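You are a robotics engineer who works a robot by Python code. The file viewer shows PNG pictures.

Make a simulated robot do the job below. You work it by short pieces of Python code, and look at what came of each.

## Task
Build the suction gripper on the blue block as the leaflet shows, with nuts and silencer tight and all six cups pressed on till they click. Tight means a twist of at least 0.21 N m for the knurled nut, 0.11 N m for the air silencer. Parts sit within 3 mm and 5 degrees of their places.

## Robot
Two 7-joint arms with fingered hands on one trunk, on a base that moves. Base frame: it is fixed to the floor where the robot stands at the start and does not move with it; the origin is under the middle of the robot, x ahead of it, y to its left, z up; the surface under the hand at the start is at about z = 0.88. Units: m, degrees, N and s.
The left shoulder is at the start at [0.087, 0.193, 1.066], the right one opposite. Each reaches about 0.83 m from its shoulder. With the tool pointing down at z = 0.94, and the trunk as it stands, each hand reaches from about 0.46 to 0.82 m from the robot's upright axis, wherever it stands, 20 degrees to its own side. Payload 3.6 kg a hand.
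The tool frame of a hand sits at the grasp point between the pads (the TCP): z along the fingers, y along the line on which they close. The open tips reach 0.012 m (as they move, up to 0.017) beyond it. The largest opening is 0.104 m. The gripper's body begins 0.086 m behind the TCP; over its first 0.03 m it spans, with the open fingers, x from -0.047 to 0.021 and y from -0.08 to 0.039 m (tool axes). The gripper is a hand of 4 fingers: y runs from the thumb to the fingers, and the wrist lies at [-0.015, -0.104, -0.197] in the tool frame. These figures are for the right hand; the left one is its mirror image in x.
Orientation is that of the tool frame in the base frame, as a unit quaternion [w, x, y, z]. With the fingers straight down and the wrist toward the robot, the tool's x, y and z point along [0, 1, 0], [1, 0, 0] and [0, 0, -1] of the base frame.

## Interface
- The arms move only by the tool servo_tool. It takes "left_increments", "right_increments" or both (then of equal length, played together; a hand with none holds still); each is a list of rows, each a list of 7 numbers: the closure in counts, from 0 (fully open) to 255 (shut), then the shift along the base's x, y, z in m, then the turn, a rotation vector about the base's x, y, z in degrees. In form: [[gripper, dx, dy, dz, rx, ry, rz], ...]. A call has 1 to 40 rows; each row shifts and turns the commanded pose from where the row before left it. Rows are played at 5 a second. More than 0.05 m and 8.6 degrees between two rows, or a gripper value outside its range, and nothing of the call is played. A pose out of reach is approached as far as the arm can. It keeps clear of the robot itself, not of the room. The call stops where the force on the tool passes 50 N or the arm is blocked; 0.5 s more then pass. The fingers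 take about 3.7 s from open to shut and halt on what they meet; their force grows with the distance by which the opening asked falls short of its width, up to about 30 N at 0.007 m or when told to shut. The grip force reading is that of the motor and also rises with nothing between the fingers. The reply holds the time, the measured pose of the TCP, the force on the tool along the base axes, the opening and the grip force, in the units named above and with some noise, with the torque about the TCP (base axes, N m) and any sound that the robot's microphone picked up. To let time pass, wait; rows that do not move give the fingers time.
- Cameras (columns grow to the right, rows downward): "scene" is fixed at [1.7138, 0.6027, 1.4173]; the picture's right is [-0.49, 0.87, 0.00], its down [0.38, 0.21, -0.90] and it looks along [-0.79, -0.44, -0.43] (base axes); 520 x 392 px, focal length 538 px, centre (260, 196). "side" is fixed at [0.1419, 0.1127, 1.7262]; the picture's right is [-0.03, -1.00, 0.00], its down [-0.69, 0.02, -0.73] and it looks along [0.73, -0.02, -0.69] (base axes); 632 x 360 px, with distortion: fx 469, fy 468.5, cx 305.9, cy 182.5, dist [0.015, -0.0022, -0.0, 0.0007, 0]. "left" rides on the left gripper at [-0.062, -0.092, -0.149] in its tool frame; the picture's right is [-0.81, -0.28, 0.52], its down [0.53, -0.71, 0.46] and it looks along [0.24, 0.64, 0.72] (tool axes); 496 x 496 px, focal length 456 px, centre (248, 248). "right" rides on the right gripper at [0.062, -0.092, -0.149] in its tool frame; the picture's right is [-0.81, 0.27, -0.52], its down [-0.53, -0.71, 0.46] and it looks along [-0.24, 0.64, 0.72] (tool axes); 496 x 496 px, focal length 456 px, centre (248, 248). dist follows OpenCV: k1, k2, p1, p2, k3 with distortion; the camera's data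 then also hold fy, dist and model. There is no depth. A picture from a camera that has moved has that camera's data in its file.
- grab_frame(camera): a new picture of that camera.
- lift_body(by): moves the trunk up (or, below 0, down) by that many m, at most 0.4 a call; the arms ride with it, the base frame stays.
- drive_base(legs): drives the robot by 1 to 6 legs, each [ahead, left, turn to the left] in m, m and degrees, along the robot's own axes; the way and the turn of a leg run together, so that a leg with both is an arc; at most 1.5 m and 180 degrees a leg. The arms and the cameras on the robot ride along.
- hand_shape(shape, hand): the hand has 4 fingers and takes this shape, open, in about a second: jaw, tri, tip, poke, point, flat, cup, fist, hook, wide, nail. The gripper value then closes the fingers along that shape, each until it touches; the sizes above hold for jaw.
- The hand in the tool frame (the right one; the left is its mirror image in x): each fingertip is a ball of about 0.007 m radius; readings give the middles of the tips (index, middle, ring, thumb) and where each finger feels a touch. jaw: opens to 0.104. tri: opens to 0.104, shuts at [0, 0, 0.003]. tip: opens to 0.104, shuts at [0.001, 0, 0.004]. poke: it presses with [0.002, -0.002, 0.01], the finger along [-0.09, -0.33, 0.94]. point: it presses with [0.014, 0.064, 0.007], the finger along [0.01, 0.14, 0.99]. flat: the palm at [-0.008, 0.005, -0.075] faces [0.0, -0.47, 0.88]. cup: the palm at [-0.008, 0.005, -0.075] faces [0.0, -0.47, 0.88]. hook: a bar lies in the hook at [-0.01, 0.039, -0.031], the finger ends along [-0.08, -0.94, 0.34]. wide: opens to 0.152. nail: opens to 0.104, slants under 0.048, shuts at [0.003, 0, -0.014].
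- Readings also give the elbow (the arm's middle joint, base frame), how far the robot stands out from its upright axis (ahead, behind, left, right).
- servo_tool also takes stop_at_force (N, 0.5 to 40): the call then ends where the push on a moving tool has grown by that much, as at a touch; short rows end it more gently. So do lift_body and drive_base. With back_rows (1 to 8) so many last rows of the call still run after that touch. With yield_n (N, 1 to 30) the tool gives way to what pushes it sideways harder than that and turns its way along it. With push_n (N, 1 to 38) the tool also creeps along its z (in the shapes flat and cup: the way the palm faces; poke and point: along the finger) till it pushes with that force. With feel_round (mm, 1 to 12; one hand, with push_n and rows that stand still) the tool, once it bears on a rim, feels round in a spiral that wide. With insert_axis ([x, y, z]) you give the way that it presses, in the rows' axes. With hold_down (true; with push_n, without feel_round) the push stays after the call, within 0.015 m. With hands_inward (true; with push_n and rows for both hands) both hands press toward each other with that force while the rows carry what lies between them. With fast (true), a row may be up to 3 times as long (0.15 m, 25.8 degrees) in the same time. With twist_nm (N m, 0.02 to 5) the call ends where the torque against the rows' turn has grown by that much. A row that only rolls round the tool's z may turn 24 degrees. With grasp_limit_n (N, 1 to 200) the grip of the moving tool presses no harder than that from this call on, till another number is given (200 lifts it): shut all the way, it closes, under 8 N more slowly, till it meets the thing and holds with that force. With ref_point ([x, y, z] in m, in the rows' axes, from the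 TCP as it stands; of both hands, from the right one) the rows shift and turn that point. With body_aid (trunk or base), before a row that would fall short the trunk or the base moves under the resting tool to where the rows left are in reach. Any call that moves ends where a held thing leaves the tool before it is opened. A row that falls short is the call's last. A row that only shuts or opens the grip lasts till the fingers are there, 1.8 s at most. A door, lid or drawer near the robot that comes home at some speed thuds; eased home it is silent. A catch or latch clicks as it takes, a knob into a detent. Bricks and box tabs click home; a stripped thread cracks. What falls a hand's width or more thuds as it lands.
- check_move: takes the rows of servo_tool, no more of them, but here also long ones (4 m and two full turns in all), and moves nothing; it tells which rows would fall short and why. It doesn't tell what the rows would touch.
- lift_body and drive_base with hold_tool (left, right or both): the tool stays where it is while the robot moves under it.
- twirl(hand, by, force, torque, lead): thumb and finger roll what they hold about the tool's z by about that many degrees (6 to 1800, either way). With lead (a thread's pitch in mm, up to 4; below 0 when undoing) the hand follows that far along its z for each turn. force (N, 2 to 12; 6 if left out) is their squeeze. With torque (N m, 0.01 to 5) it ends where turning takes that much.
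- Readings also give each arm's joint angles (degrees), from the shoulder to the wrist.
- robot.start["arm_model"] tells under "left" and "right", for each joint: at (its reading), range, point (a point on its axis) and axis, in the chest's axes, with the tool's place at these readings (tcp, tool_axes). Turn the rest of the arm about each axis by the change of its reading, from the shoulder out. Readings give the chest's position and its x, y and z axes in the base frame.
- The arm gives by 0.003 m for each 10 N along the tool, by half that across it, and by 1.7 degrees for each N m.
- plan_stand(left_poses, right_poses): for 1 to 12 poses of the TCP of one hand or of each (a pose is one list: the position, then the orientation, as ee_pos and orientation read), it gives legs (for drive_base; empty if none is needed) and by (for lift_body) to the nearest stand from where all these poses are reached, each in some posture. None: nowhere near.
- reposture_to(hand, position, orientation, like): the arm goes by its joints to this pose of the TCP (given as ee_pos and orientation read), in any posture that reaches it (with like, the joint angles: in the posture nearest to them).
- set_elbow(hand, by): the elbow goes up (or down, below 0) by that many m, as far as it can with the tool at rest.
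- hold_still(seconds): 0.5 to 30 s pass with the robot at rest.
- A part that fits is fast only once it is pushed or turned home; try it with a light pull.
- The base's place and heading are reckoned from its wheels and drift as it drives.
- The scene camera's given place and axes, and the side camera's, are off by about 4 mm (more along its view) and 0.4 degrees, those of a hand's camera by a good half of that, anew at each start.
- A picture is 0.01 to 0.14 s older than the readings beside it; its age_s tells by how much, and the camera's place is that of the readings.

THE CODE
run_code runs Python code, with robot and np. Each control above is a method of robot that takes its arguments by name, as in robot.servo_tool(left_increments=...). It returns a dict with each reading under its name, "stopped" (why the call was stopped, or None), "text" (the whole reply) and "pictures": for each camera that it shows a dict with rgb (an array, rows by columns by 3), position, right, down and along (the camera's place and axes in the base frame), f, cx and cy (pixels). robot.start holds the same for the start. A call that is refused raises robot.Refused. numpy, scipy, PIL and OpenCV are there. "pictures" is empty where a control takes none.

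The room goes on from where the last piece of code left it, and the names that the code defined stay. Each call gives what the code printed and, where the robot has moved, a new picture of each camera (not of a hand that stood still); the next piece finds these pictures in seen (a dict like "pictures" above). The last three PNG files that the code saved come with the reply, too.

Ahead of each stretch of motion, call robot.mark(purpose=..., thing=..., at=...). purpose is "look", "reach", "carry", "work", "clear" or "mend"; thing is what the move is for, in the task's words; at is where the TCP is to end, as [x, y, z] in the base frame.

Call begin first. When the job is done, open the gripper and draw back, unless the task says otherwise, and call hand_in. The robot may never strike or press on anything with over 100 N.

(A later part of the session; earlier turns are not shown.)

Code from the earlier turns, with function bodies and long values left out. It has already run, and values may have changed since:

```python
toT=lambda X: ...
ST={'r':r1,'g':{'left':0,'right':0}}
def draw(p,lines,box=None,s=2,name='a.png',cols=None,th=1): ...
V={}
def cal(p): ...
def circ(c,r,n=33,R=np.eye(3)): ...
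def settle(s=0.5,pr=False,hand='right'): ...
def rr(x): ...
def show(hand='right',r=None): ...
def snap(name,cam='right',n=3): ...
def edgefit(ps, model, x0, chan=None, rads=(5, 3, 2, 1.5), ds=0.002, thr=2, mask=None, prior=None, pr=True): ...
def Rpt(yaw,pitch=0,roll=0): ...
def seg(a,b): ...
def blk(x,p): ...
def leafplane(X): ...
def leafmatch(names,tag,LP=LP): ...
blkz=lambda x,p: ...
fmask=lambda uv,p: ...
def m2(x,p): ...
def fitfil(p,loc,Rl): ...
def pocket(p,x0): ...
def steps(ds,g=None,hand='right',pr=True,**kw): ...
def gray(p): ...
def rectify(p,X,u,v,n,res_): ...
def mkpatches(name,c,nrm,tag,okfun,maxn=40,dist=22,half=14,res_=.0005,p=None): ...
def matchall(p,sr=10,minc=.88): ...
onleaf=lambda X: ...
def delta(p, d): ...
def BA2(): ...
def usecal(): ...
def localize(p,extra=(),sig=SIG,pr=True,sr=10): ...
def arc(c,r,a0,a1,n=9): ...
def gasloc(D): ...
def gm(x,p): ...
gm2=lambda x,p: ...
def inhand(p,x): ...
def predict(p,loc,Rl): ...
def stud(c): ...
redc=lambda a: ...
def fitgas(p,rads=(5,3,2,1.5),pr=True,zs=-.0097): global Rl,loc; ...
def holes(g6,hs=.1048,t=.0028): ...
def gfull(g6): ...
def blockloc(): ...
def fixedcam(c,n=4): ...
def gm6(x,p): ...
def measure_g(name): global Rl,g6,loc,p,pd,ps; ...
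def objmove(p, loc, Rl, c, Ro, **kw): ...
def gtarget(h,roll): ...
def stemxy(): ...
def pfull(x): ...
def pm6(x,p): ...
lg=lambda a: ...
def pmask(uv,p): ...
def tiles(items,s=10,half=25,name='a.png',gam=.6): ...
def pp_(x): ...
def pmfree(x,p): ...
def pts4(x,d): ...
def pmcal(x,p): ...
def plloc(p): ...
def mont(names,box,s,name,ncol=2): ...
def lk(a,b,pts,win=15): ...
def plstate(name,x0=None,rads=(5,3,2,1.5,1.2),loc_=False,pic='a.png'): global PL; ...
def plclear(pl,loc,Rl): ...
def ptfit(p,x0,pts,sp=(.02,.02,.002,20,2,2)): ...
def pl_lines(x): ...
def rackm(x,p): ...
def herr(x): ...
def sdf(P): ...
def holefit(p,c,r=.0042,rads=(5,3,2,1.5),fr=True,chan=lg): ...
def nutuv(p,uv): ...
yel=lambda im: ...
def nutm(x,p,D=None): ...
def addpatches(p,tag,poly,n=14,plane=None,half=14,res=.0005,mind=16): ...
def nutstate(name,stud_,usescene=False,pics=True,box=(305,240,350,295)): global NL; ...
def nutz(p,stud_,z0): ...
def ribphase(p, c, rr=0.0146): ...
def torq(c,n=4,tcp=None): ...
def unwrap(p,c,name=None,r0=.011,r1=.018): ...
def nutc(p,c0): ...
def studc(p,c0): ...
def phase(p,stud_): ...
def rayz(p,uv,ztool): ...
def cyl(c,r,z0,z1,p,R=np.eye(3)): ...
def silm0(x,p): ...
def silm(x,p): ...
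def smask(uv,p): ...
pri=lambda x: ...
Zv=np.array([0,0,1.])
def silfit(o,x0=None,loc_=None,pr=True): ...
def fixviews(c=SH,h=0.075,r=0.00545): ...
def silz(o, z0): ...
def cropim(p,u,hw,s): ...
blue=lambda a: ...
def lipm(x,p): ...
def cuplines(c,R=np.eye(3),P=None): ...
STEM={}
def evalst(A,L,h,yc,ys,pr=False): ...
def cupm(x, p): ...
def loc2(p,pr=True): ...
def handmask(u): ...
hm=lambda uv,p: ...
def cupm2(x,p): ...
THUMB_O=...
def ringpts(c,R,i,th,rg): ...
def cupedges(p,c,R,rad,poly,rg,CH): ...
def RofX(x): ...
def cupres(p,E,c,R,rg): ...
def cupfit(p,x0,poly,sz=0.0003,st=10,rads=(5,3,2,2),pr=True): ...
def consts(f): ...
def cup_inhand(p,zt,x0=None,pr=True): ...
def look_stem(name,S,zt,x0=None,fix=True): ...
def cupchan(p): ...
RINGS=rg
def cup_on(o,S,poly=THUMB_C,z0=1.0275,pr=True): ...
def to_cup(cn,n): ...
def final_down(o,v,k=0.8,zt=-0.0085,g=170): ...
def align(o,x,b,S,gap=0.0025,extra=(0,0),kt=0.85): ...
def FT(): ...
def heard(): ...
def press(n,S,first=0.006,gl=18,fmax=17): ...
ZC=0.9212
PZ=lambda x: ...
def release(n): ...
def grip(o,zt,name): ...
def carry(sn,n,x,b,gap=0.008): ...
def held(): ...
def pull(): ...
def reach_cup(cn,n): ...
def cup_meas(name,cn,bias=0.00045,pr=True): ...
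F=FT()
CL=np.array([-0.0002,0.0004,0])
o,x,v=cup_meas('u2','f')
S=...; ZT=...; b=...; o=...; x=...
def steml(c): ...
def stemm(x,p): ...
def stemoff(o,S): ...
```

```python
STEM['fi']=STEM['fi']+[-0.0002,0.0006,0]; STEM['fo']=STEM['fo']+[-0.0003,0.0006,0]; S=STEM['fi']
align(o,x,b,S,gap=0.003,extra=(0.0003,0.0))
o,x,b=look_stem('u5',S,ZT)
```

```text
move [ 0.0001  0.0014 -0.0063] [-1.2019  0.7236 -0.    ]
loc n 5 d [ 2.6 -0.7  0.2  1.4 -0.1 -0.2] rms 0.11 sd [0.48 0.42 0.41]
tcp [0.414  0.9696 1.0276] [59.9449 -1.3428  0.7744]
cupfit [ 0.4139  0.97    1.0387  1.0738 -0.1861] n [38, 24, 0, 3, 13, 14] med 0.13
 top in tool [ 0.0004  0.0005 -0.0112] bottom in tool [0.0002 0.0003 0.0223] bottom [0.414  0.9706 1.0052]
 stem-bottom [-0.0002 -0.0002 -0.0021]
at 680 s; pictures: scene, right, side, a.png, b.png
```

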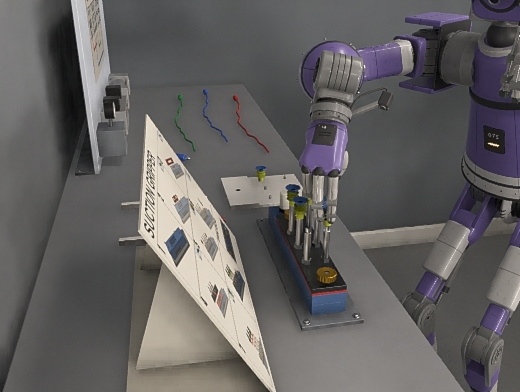

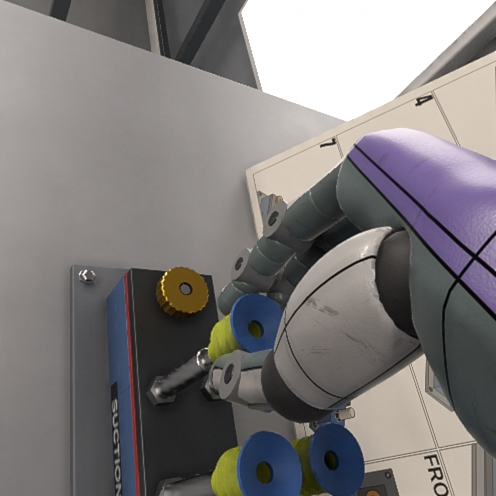

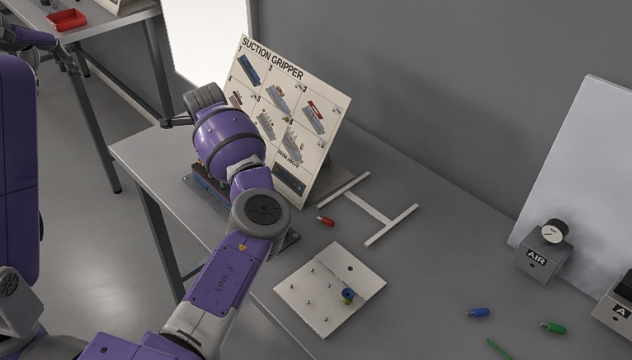

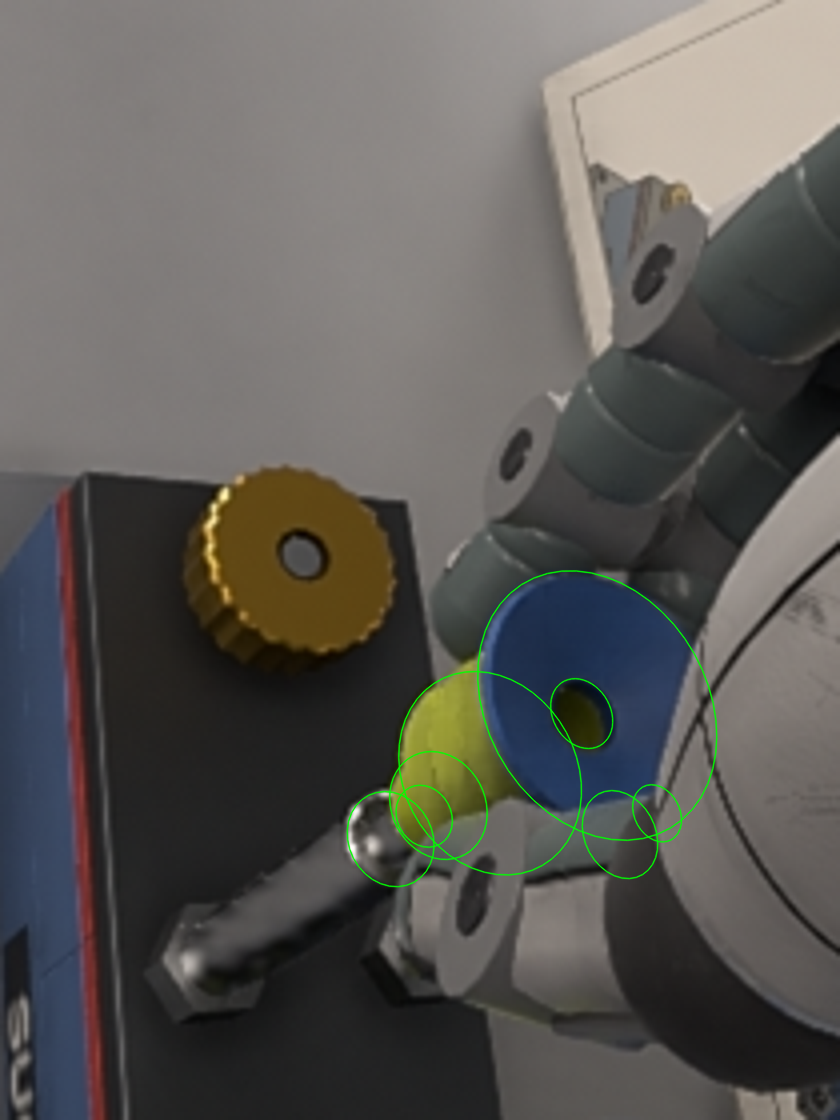

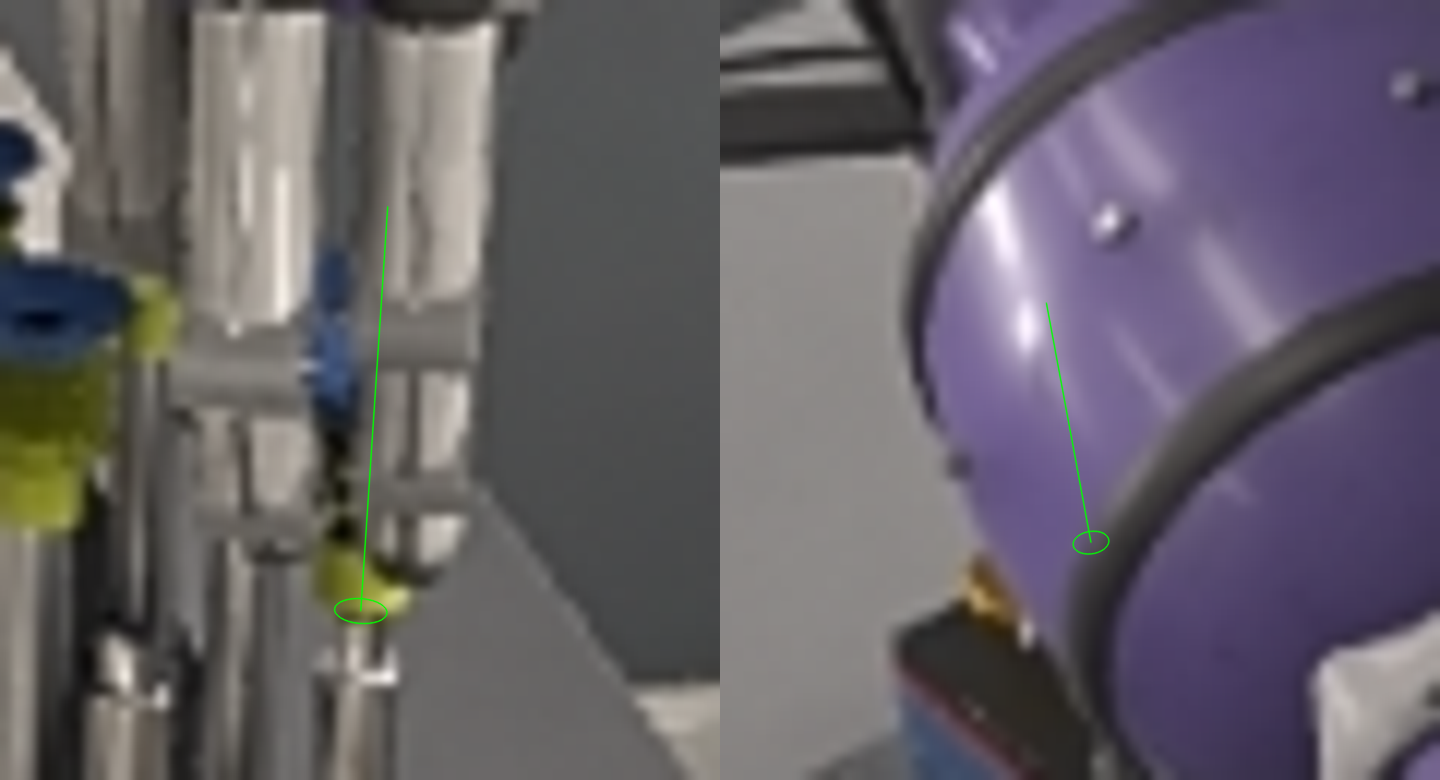

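```python
def slide_on(x,name,S,zt):
    k=int(round((x[2]-1.0292)/0.0012))
    steps([[0,0,-0.0012]]*k,255,stop_at_force=4); st=ST['r']['stopped']
    o,x,b=look_stem(name,S,zt)
    return o,x,b,(st is None and np.linalg.norm((S-b)[:2])<0.0012 and abs(x[3:]).max()<2.5)
o,x,b,good=slide_on(x,'u6',S,ZT)
if good:
    ok=press(5,S,first=0.0098+(x[2]-1.0296))
    if ok: print('holds',pull())
    p=snap('u7'); o=loc2(p); t,R=o['tcp']; print(t); x=cup_on(o,S); print(R.T@(x[:3]-t)); show()
```

```text
t 682.3 right p [0.4099 0.972  1.0236] ypr [60.11 -1.15  0.95] F [-0.39 -0.45 -0.1 ] M [-0.01  0.02 -0.03] w 0.0135 gf 6.2 stop stopped in row 7 (right hand): the force on the tool changed by as much as was asked; the commanded pose now lies on the row's line, as far along as the tool got
   q [115.6, 8.6, -74.6, 57.6, 69.1, -64.7, 18.5] tips [0.0089, 0.0135, 0.0052] [-0.0008, -0.0167, 0.0019]
   >> right_touch: [[0.0053, 0.0091, 0.0037], [-0.0057, 0.0093, 0.0037], -, [-0.0014, -0.0108, 0.0028]]
   >> right joints allow a turn about the tool's z of: [70.0, -30.0]
   >> stopped in row 7 (right hand): the force on the tool changed by as much as was asked; the commanded pose now lies on the row's line, as far along as the tool got
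   CAMTCP [0.4111 0.9696 1.0218] [59.95 -1.2   0.82]
loc n 6 d [ 2.8  0.4  1.5  1.9 -0.6  0.4] rms 0.13 sd [0.42 0.36 0.38]
tcp [0.4138 0.9701 1.0233] [59.977  -1.3134  0.8407]
cupfit [ 0.4142  0.9709  1.0344 -0.0609  1.2239] n [39, 24, 1, 3, 13, 16] med 0.17
 top in tool [ 0.0003  0.0012 -0.0111] bottom in tool [0.0004 0.0001 0.0223] bottom [0.4135 0.9709 1.0009]
 stem-bottom [ 0.0002 -0.0005  0.0022]
at 682 s; pictures: scene, right, side, a.png, b.png
```

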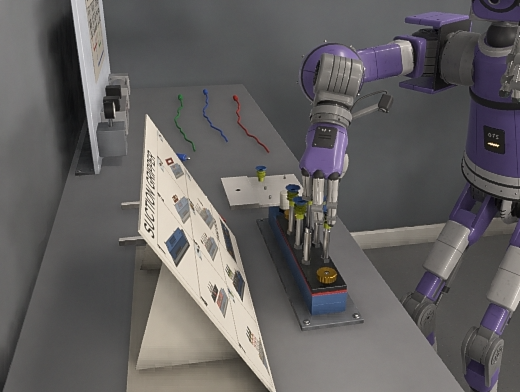

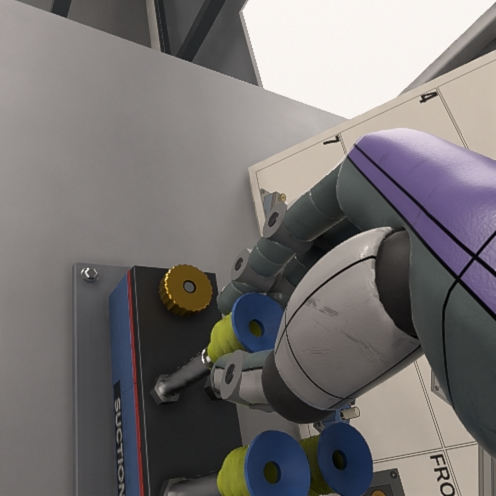

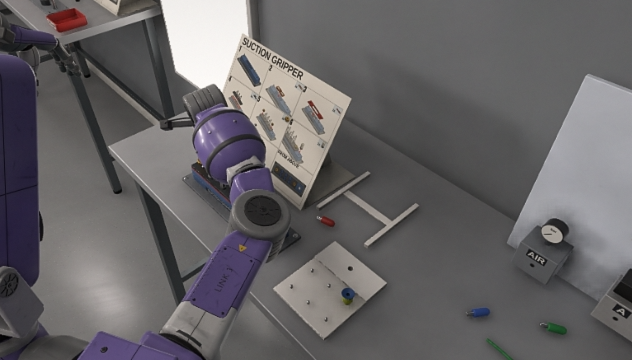

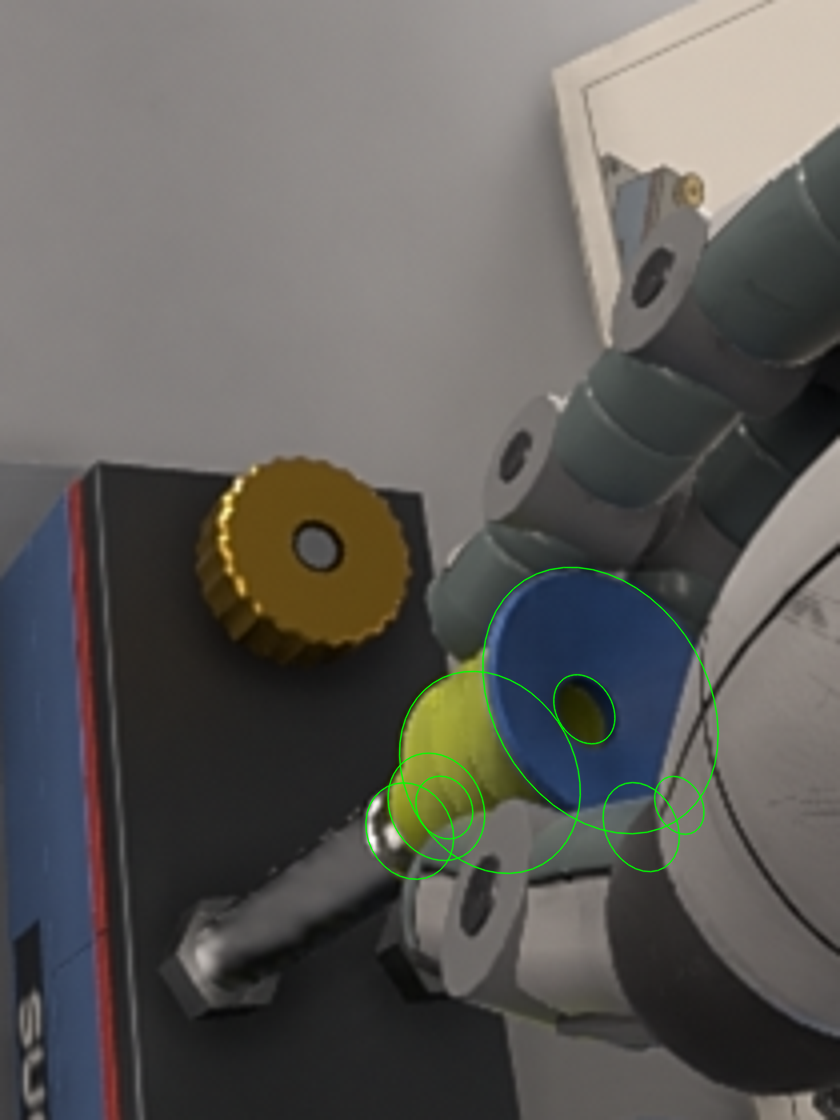

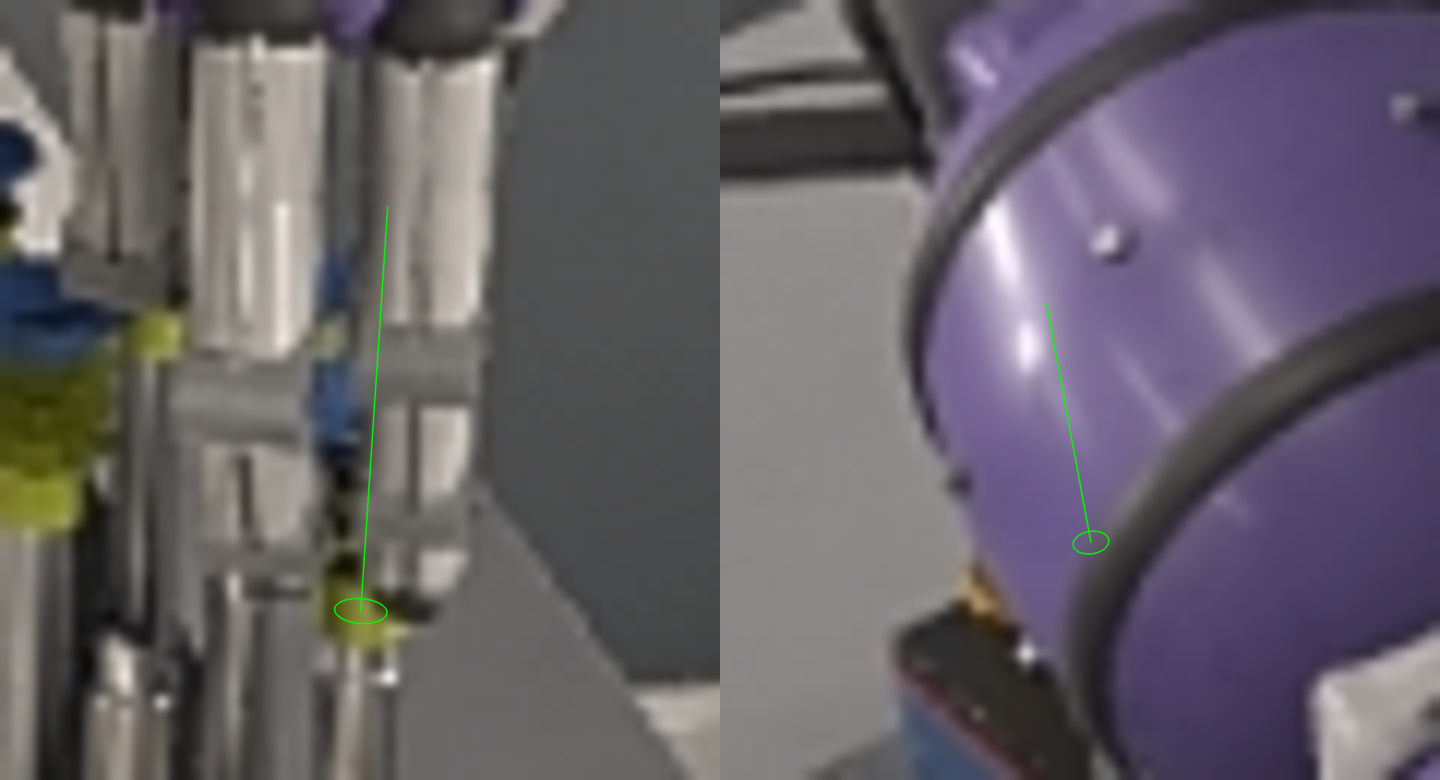

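```python
steps([[0.0002,-0.0004,0],[0.0002,-0.0003,-0.0005],[0.0001,-0.0002,-0.0007],[0,0,-0.0008]],255)
settle(0.5,True)
o,x,b=look_stem('u6b',S,ZT)
```

```text
t 683.6 right p [0.4114 0.9716 1.0216] ypr [60.03 -0.81  0.82] F [-0.58  1.16  0.  ] M [0.03 0.03 0.01] w 0.0138 gf 5.9 stop None
   q [115.6, 8.4, -74.5, 57.2, 69.3, -64.9, 18.1] tips [0.0089, 0.0135, 0.0052] [-0.0008, -0.0167, 0.0019]
   >> right_touch: [[0.0058, 0.0092, 0.0055], [-0.0057, 0.0094, 0.0042], -, [-0.0013, -0.0109, 0.0026]]
   >> right joints allow a turn about the tool's z of: [70.0, -30.0]
   CAMTCP [0.4123 0.9691 1.0212] [60.02 -0.81  0.74]
t 684.1 right p [0.4118 0.9713 1.0216] ypr [60.03 -0.81  0.82] F [-0.58  1.07  0.52] M [ 0.04 -0.    0.01] w 0.0137 gf 5.8 stop None
   q [115.6, 8.5, -74.5, 57.2, 69.2, -64.9, 18.1] tips [0.0088, 0.0137, 0.0039] [0.0001, -0.016, 0.0029]
   >> right_touch: [[0.0061, 0.0093, 0.0049], [-0.0062, 0.0093, 0.0043], -, [-0.0008, -0.011, 0.003]]
   CAMTCP [0.4127 0.9688 1.0213] [59.98 -0.83  0.72]
loc n 4 d [ 1.8  0.4  0.6  0.6 -1.2 -0.9] rms 0.04 sd [0.52 0.51 0.43]
tcp [0.4145 0.9691 1.0219] [59.9314 -0.8921  0.6781]
cupfit [0.4153 0.9699 1.0331 0.9479 3.4607] n [39, 24, 1, 4, 12, 19] med 0.18
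 top in tool [-0.0002  0.0012 -0.0112] bottom in tool [0.0015 0.0002 0.0223] bottom [0.4132 0.9704 0.9996]
 stem-bottom [ 0.0005 -0.0001  0.0035]
at 684 s; pictures: scene, side, a.png, b.png
```

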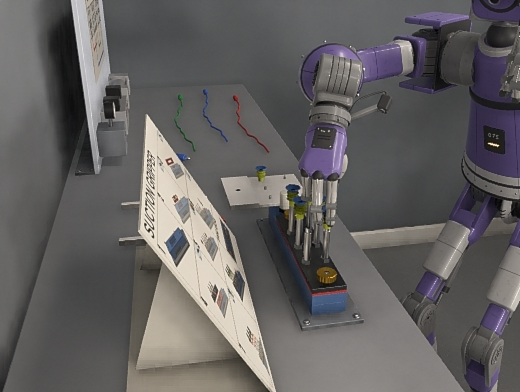

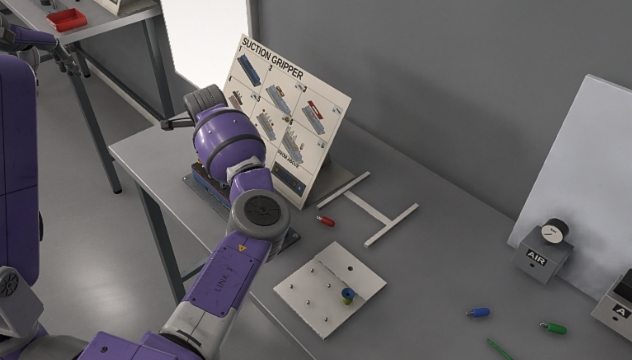

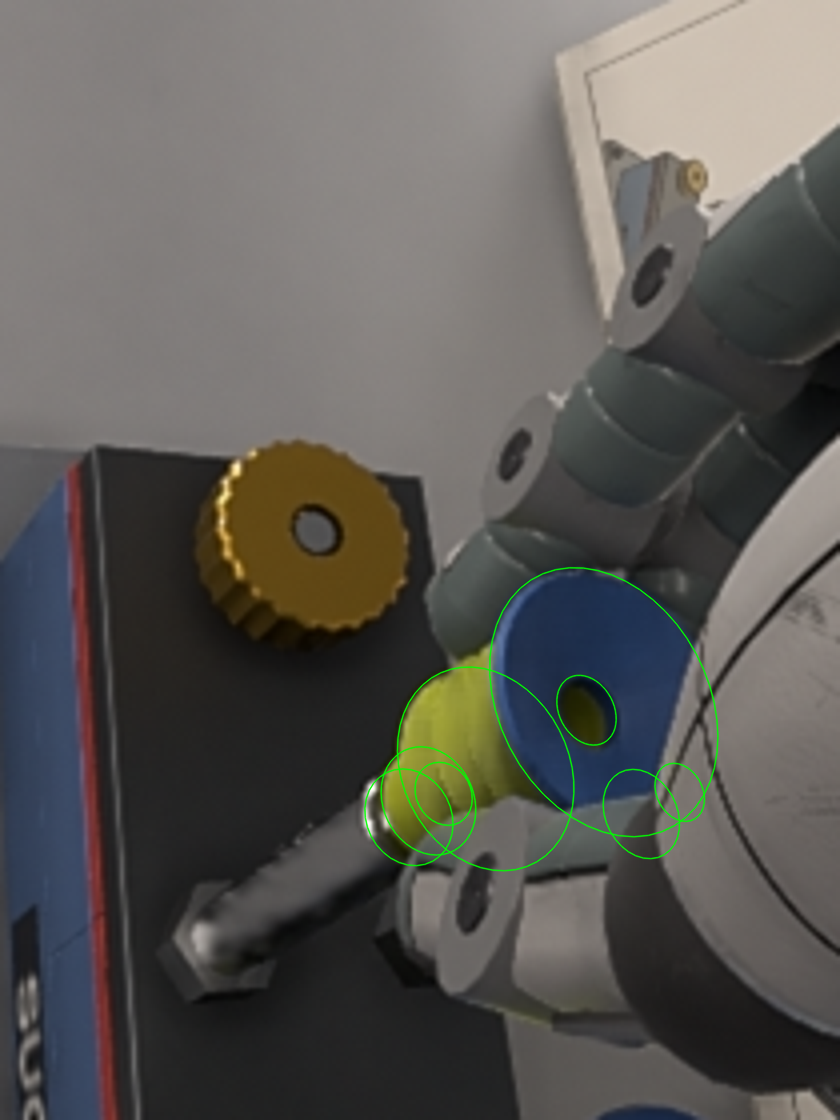

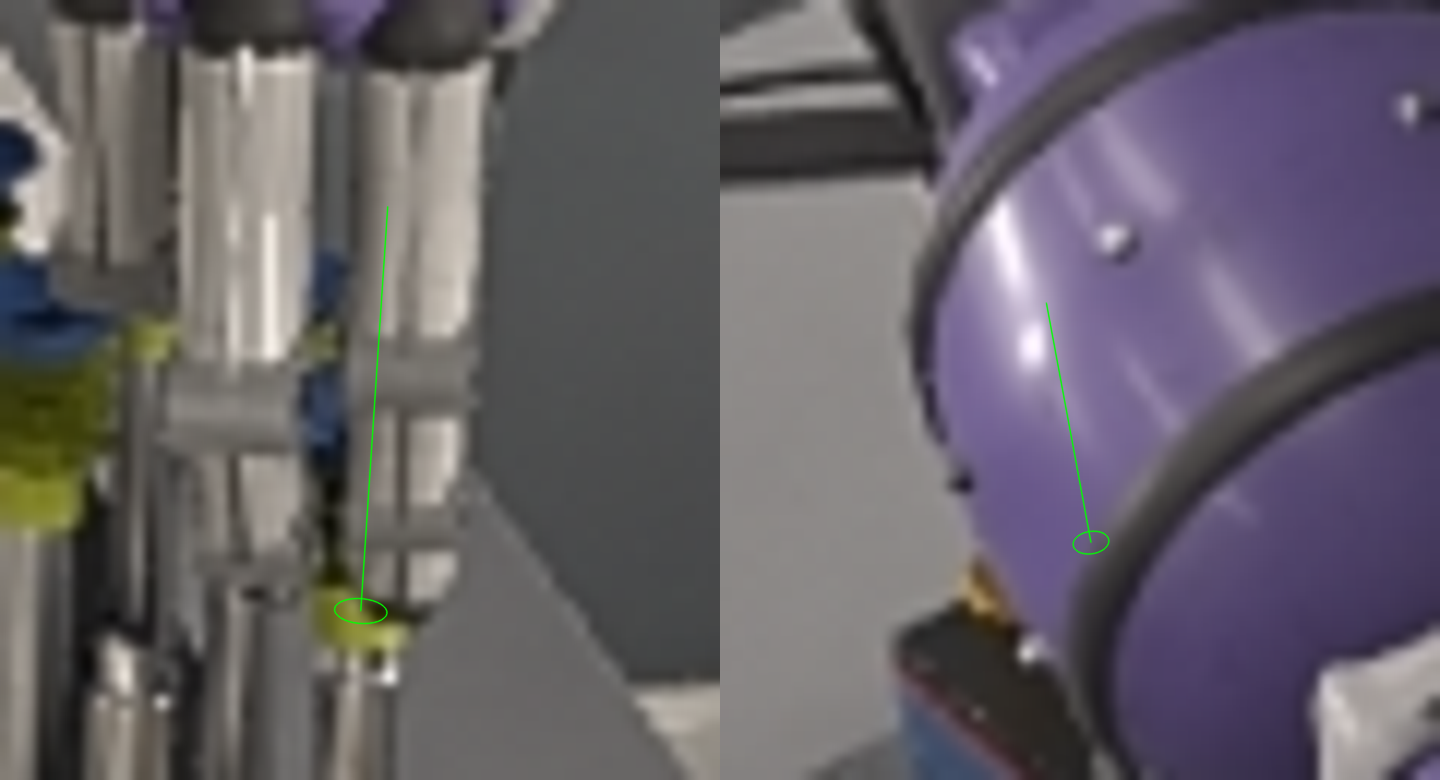

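```python
steps([[-0.0005,0.0002,-0.0003],[-0.0004,0.0002,-0.0007],[0,0,-0.001],[0,0,-0.001],[0,0,-0.0008]],255,stop_at_force=4)
settle(0.5,True)
o,x,b=look_stem('u6c',S,ZT)
```

```text
t 685.7 right p [0.4096 0.9698 1.0184] ypr [60.03 -0.88  0.73] F [0.09 0.72 1.5 ] M [ 0.02  0.02 -0.04] w 0.0138 gf 6.5 stop None
   q [115.2, 8.6, -74.7, 57.8, 68.8, -64.7, 18.6] tips [0.0088, 0.0128, 0.0042] [0.0001, -0.016, 0.0029]
   >> right_touch: [[0.0057, 0.0093, 0.0042], [-0.0057, 0.0085, 0.0041], -, [0.0002, -0.011, 0.0032]]
   >> right joints allow a turn about the tool's z of: [70.0, -30.0]
   CAMTCP [0.4117 0.9696 1.0181] [59.99 -0.88  0.68]
t 686.2 right p [0.4096 0.9698 1.0183] ypr [60.03 -0.88  0.73] F [0.29 0.5  2.43] M [-0.02  0.01 -0.01] w 0.0138 gf 6.1 stop None
   q [115.1, 8.6, -74.7, 57.8, 68.8, -64.7, 18.6] tips [0.0088, 0.0128, 0.0042] [0.0001, -0.016, 0.0029]
   >> right_touch: [[0.0058, 0.0093, 0.0032], [-0.0059, 0.0087, 0.0047], -, [0.0001, -0.0109, 0.0032]]
   CAMTCP [0.4116 0.9695 1.0181] [59.99 -0.88  0.68]
loc n 6 d [ 2.1 -0.2  0.2  1.   1.9 -0.3] rms 0.16 sd [0.18 0.14 0.29]
tcp [0.4136 0.9693 1.0183] [59.9657 -0.8752  0.8052]
cupfit [0.4139 0.9703 1.0295 0.2534 0.5613] n [39, 24, 0, 3, 13, 16] med 0.13
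 top in tool [ 0.0004  0.0011 -0.0112] bottom in tool [0.0003 0.0006 0.0223] bottom [0.4136 0.9704 0.996 ]
 stem-bottom [ 0.0002 -0.      0.0071]
at 686 s; pictures: scene, right, side, a.png, b.png
```

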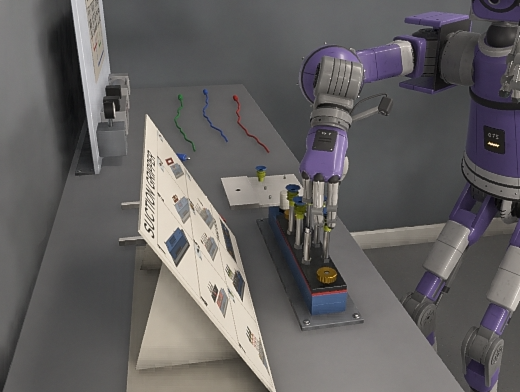

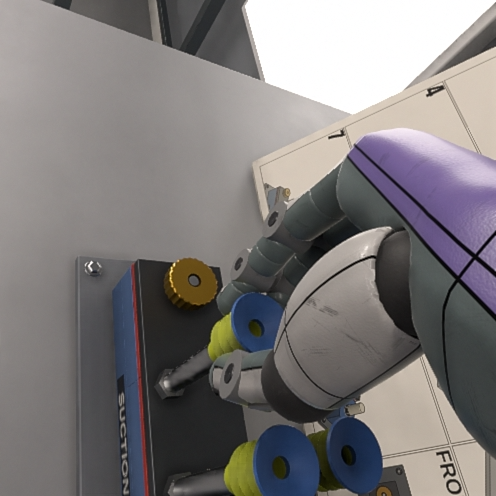

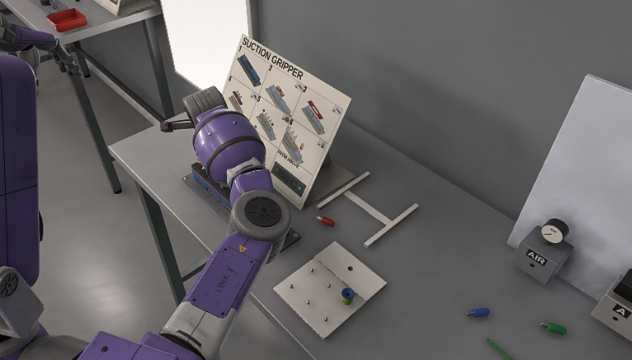

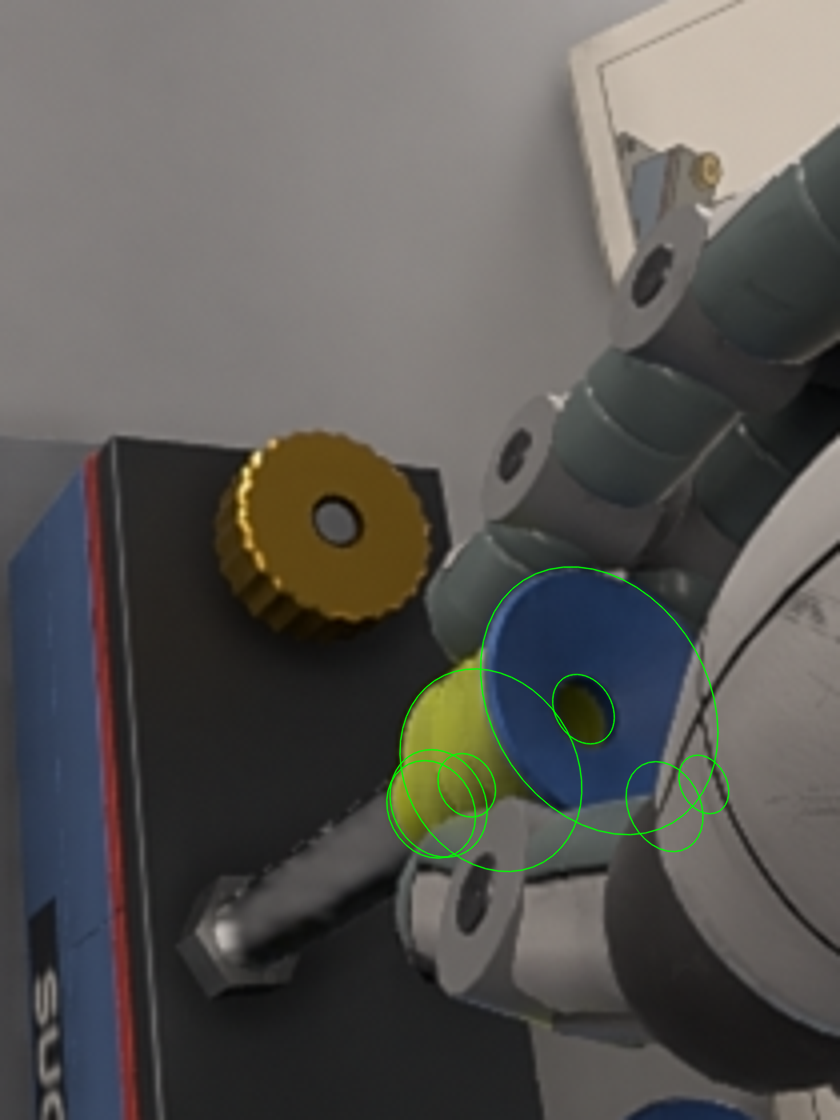

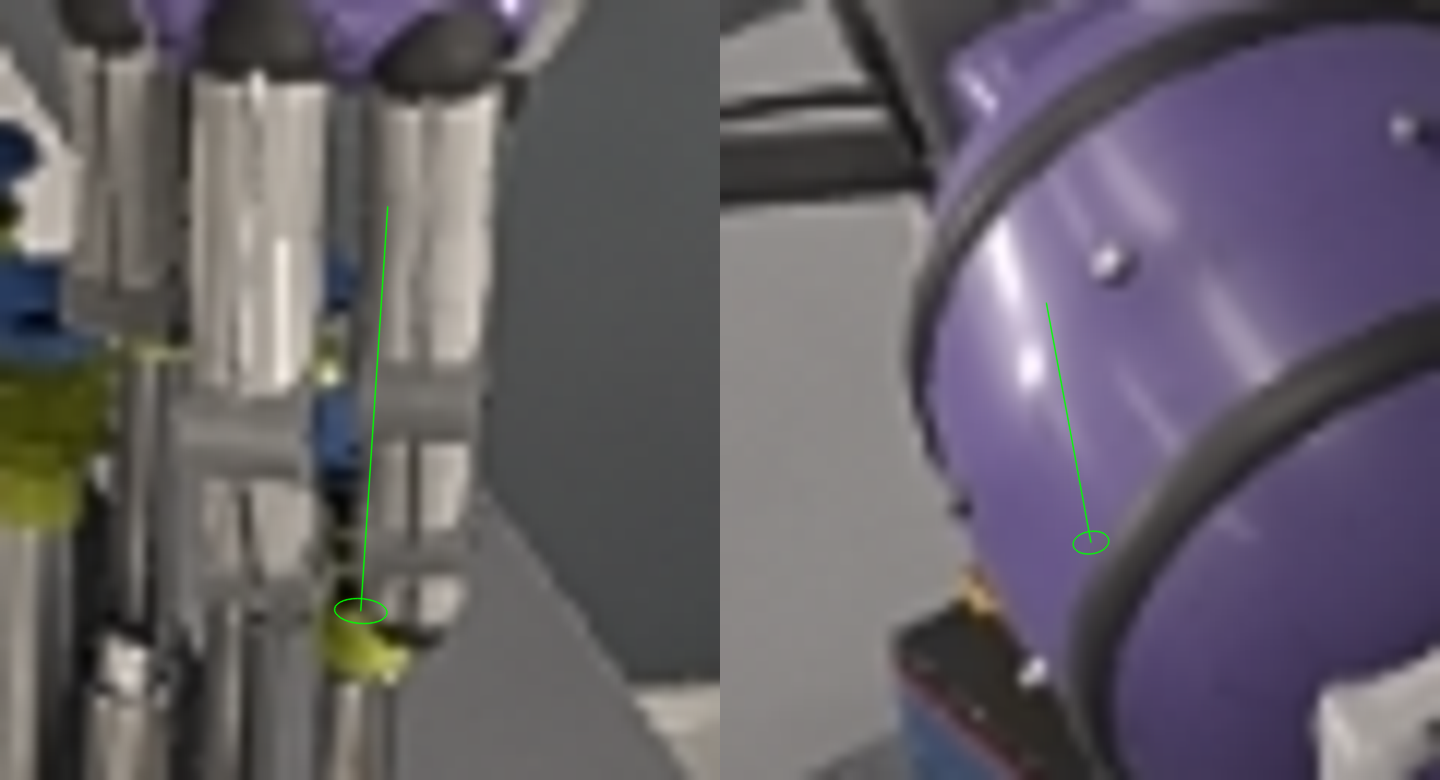

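```python
ok=press(5,S,first=0.008)
if ok: print('holds',pull())
p=snap('u7'); o=loc2(p); t,R=o['tcp']; print(t); x=cup_on(o,S); print(R.T@(x[:3]-t)); show()
```

```text
8.0 [ 0.8 -1.7 13. ] snap [-0.001, -0.0143, 0.0029] None
pull 11.6 [-1.5 -1.6 -4.3] None None
holds True
loc n 5 d [ 1.3 -0.2  0.1  0.2 -0.5 -0.9] rms 0.11 sd [0.43 0.39 0.38]
[0.413  0.9696 1.0178]
cup_on [ 0.4137  0.9709  1.0276 -0.755   0.163 ] 94 0.2213220355875014
[ 0.0001  0.0016 -0.0097]
t 689.5 right p [0.4101 0.9717 1.0192] ypr [60.03 -0.8   0.66] F [-0.14 -0.08 -3.84] M [ 0.02 -0.02 -0.02] w 0.0119 gf 8.9 stop None
   q [115.0, 8.5, -74.3, 57.7, 68.6, -64.9, 18.5] tips [0.0093, 0.0132, 0.0053] [0.0002, -0.0161, 0.0027]
   >> right_touch: [[0.0064, 0.0084, 0.0053], [-0.0051, 0.0091, 0.004], -, [0.0003, -0.0111, 0.0038]]
   >> right joints allow a turn about the tool's z of: [70.0, -40.0]
   CAMTCP [0.4117 0.9698 1.0177] [60.03 -0.77  0.68]
at 690 s; pictures: scene, side
```

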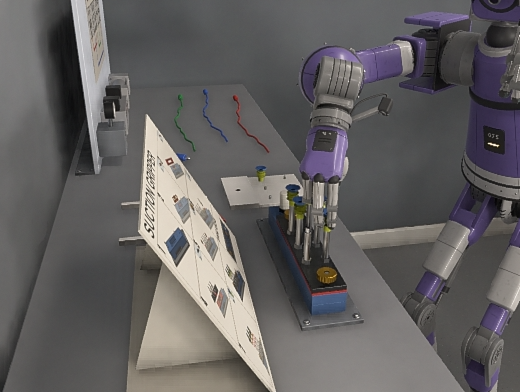

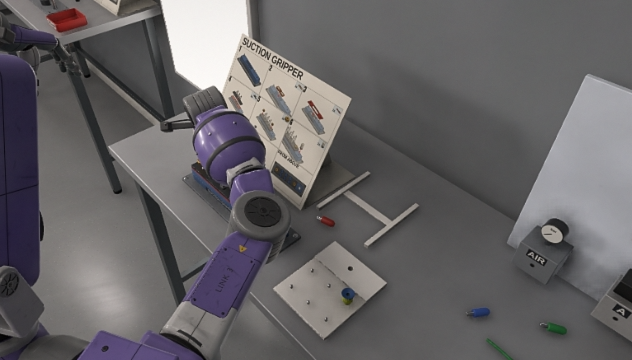

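```python
release(5)
F=FT()
if np.linalg.norm(F)<2.5 and not ST['r'].get('right_touch'):
    reach_cup('e',6)
    o,x,v=cup_meas('w1','e',bias=0.0016)
```

```text
t 691.8 right p [0.4102 0.9718 1.0193] ypr [60.03 -0.8   0.66] F [-0.22 -0.07 -0.64] M [ 0.02 -0.01  0.  ] w 0.0354 gf 0.1 stop None
   q [115.0, 8.5, -74.3, 57.7, 68.5, -64.9, 18.5] tips [0.009, 0.0263, 0.0055] [-0.0007, -0.0271, 0.0032]
   >> right joints allow a turn about the tool's z of: [70.0, -30.0]
   CAMTCP [0.4116 0.9699 1.0178] [59.99 -0.84  0.68]
t 696.9 right p [0.4225 0.5182 0.9208] ypr [60.28 -0.1   0.23] F [-0.3   0.26 -0.4 ] M [-0.02  0.01  0.  ] w 0.0361 gf 0.1 stop None
   q [87.0, 87.1, -67.7, 109.6, 93.3, -45.9, -12.1] tips [0.009, 0.0263, 0.0055] [-0.0007, -0.0271, 0.0032]
   >> right joints allow a turn about the tool's z of: [160.0, -170.0]
   CAMTCP [0.4242 0.5174 0.9207] [60.26 -0.09  0.32]
cupfit [ 0.4264  0.5182  0.9209  0.     -0.0001] n [56, 24, 0, 5, 15, 17] med 0.21
tcp [0.4243 0.5173 0.9208] 0.9209 cup in tool [-0.0015  0.0018 -0.0002] free z 0.9191368047847693
at 697 s; pictures: scene, right, side, a.png
```

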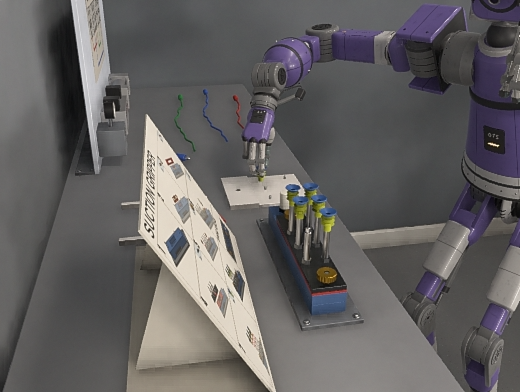

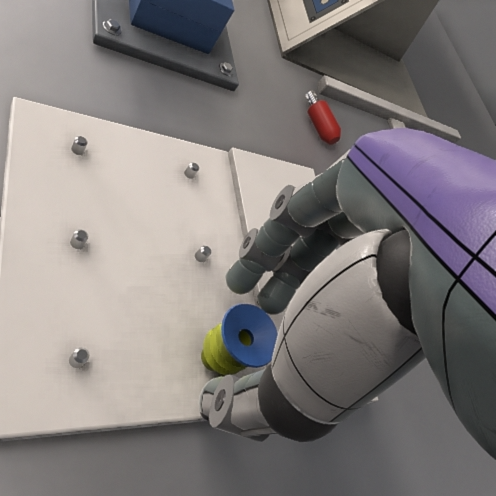

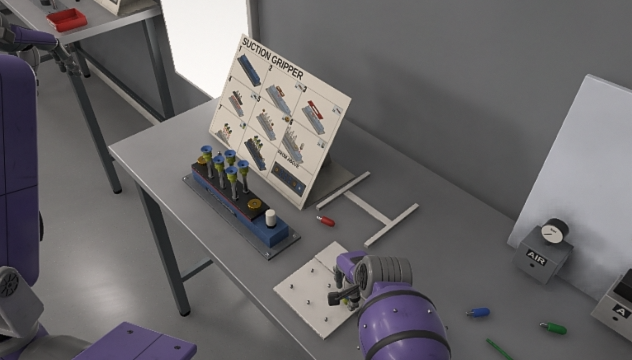

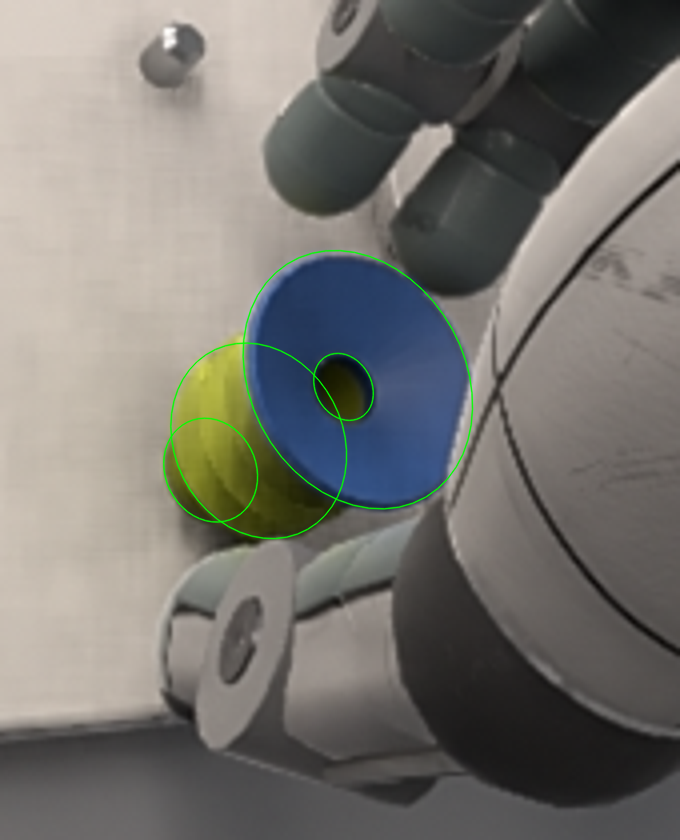

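```python
final_down(o,v,k=0.7,zt=-0.0097,g=172)
o,x,v=cup_meas('w2','e')
if abs(v[0]-CL[0])<0.0016 and abs(v[1]-CL[1])<0.0018 and -0.0115<v[2]<-0.0075:
    ZT=v[2]; x,b=grip(o,ZT,'w3')
    if held() and abs(x[3:]).max()<4.5:
        xq=x.copy(); xq[3:]*=0.6
        S=STEM['fo']; carry('fo',6,xq,b)
        o,x,b=look_stem('w4',S,ZT)
```

```text
cupfit [ 0.4257  0.5174  0.9206  0.0001 -0.    ] n [49, 24, 0, 6, 24, 26] med 0.2
tcp [0.4253 0.5164 0.9112] 0.9126 cup in tool [ 0.0003  0.0012 -0.0093] free z 0.9201489687202378
t 700.4 right p [0.4237 0.5179 0.9126] ypr [60.28 -0.1   0.23] F [0.09 0.06 0.32] M [ 0.02  0.01 -0.01] w 0.0164 gf 4.6 stop None
   q [86.1, 86.5, -68.2, 108.7, 93.0, -44.7, -12.7] tips [0.0074, 0.0139, 0.0039] [0.0009, -0.0178, 0.0029]
   >> right_touch: [[0.0052, 0.0107, 0.0045], [-0.0071, 0.0095, 0.0034], -, [-0.0007, -0.0111, 0.0032]]
   >> right joints allow a turn about the tool's z of: [160.0, -160.0]
   CAMTCP [0.4254 0.5164 0.9112] [60.28 -0.07  0.37]
cupfit [ 0.4259  0.5169  0.9206  1.3551 -0.147 ] n [37, 24, 0, 3, 12, 15] med 0.18
 top in tool [-0.0002  0.0007 -0.0093] bottom in tool [-0.0001  0.0014  0.0242] bottom [0.426  0.5177 0.8871]
t 705.3 right p [0.4428 0.9702 1.0375] ypr [60.28 -0.1   0.23] F [-0.37  0.19  0.1 ] M [-0.02  0.03  0.01] w 0.0128 gf 6.2 stop None
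   q [117.6, 3.5, -70.8, 42.6, 71.5, -65.7, 6.7] tips [0.009, 0.0136, 0.0047] [-0.0014, -0.0169, 0.0034]
   >> right_touch: [[0.0056, 0.0097, 0.0042], [-0.0065, 0.009, 0.0035], -, [-0.0012, -0.0112, 0.0026]]
   >> right joints allow a turn about the tool's z of: [60.0, -20.0]
   CAMTCP [0.4442 0.9686 1.0354] [60.25 -0.03  0.17]
loc n 17 d [ 2.4 -0.2  2.2  3.  -1.   1.1] rms 0.68 sd [0.26 0.2  0.22]
tcp [0.4464 0.9688 1.0375] [60.3176 -0.2004  0.2408]
cupfit [ 0.4468  0.9688  1.0468  0.6464 -1.8791] n [37, 24, 0, 2, 12, 12] med 0.14
 top in tool [-0.0003  0.0003 -0.0093] bottom in tool [-0.0012  0.001   0.0242] bottom [0.4479 0.9692 1.0133]
 stem-bottom [-0.0025  0.001  -0.0102]
at 706 s; pictures: scene, right, side, a.png, b.png
```

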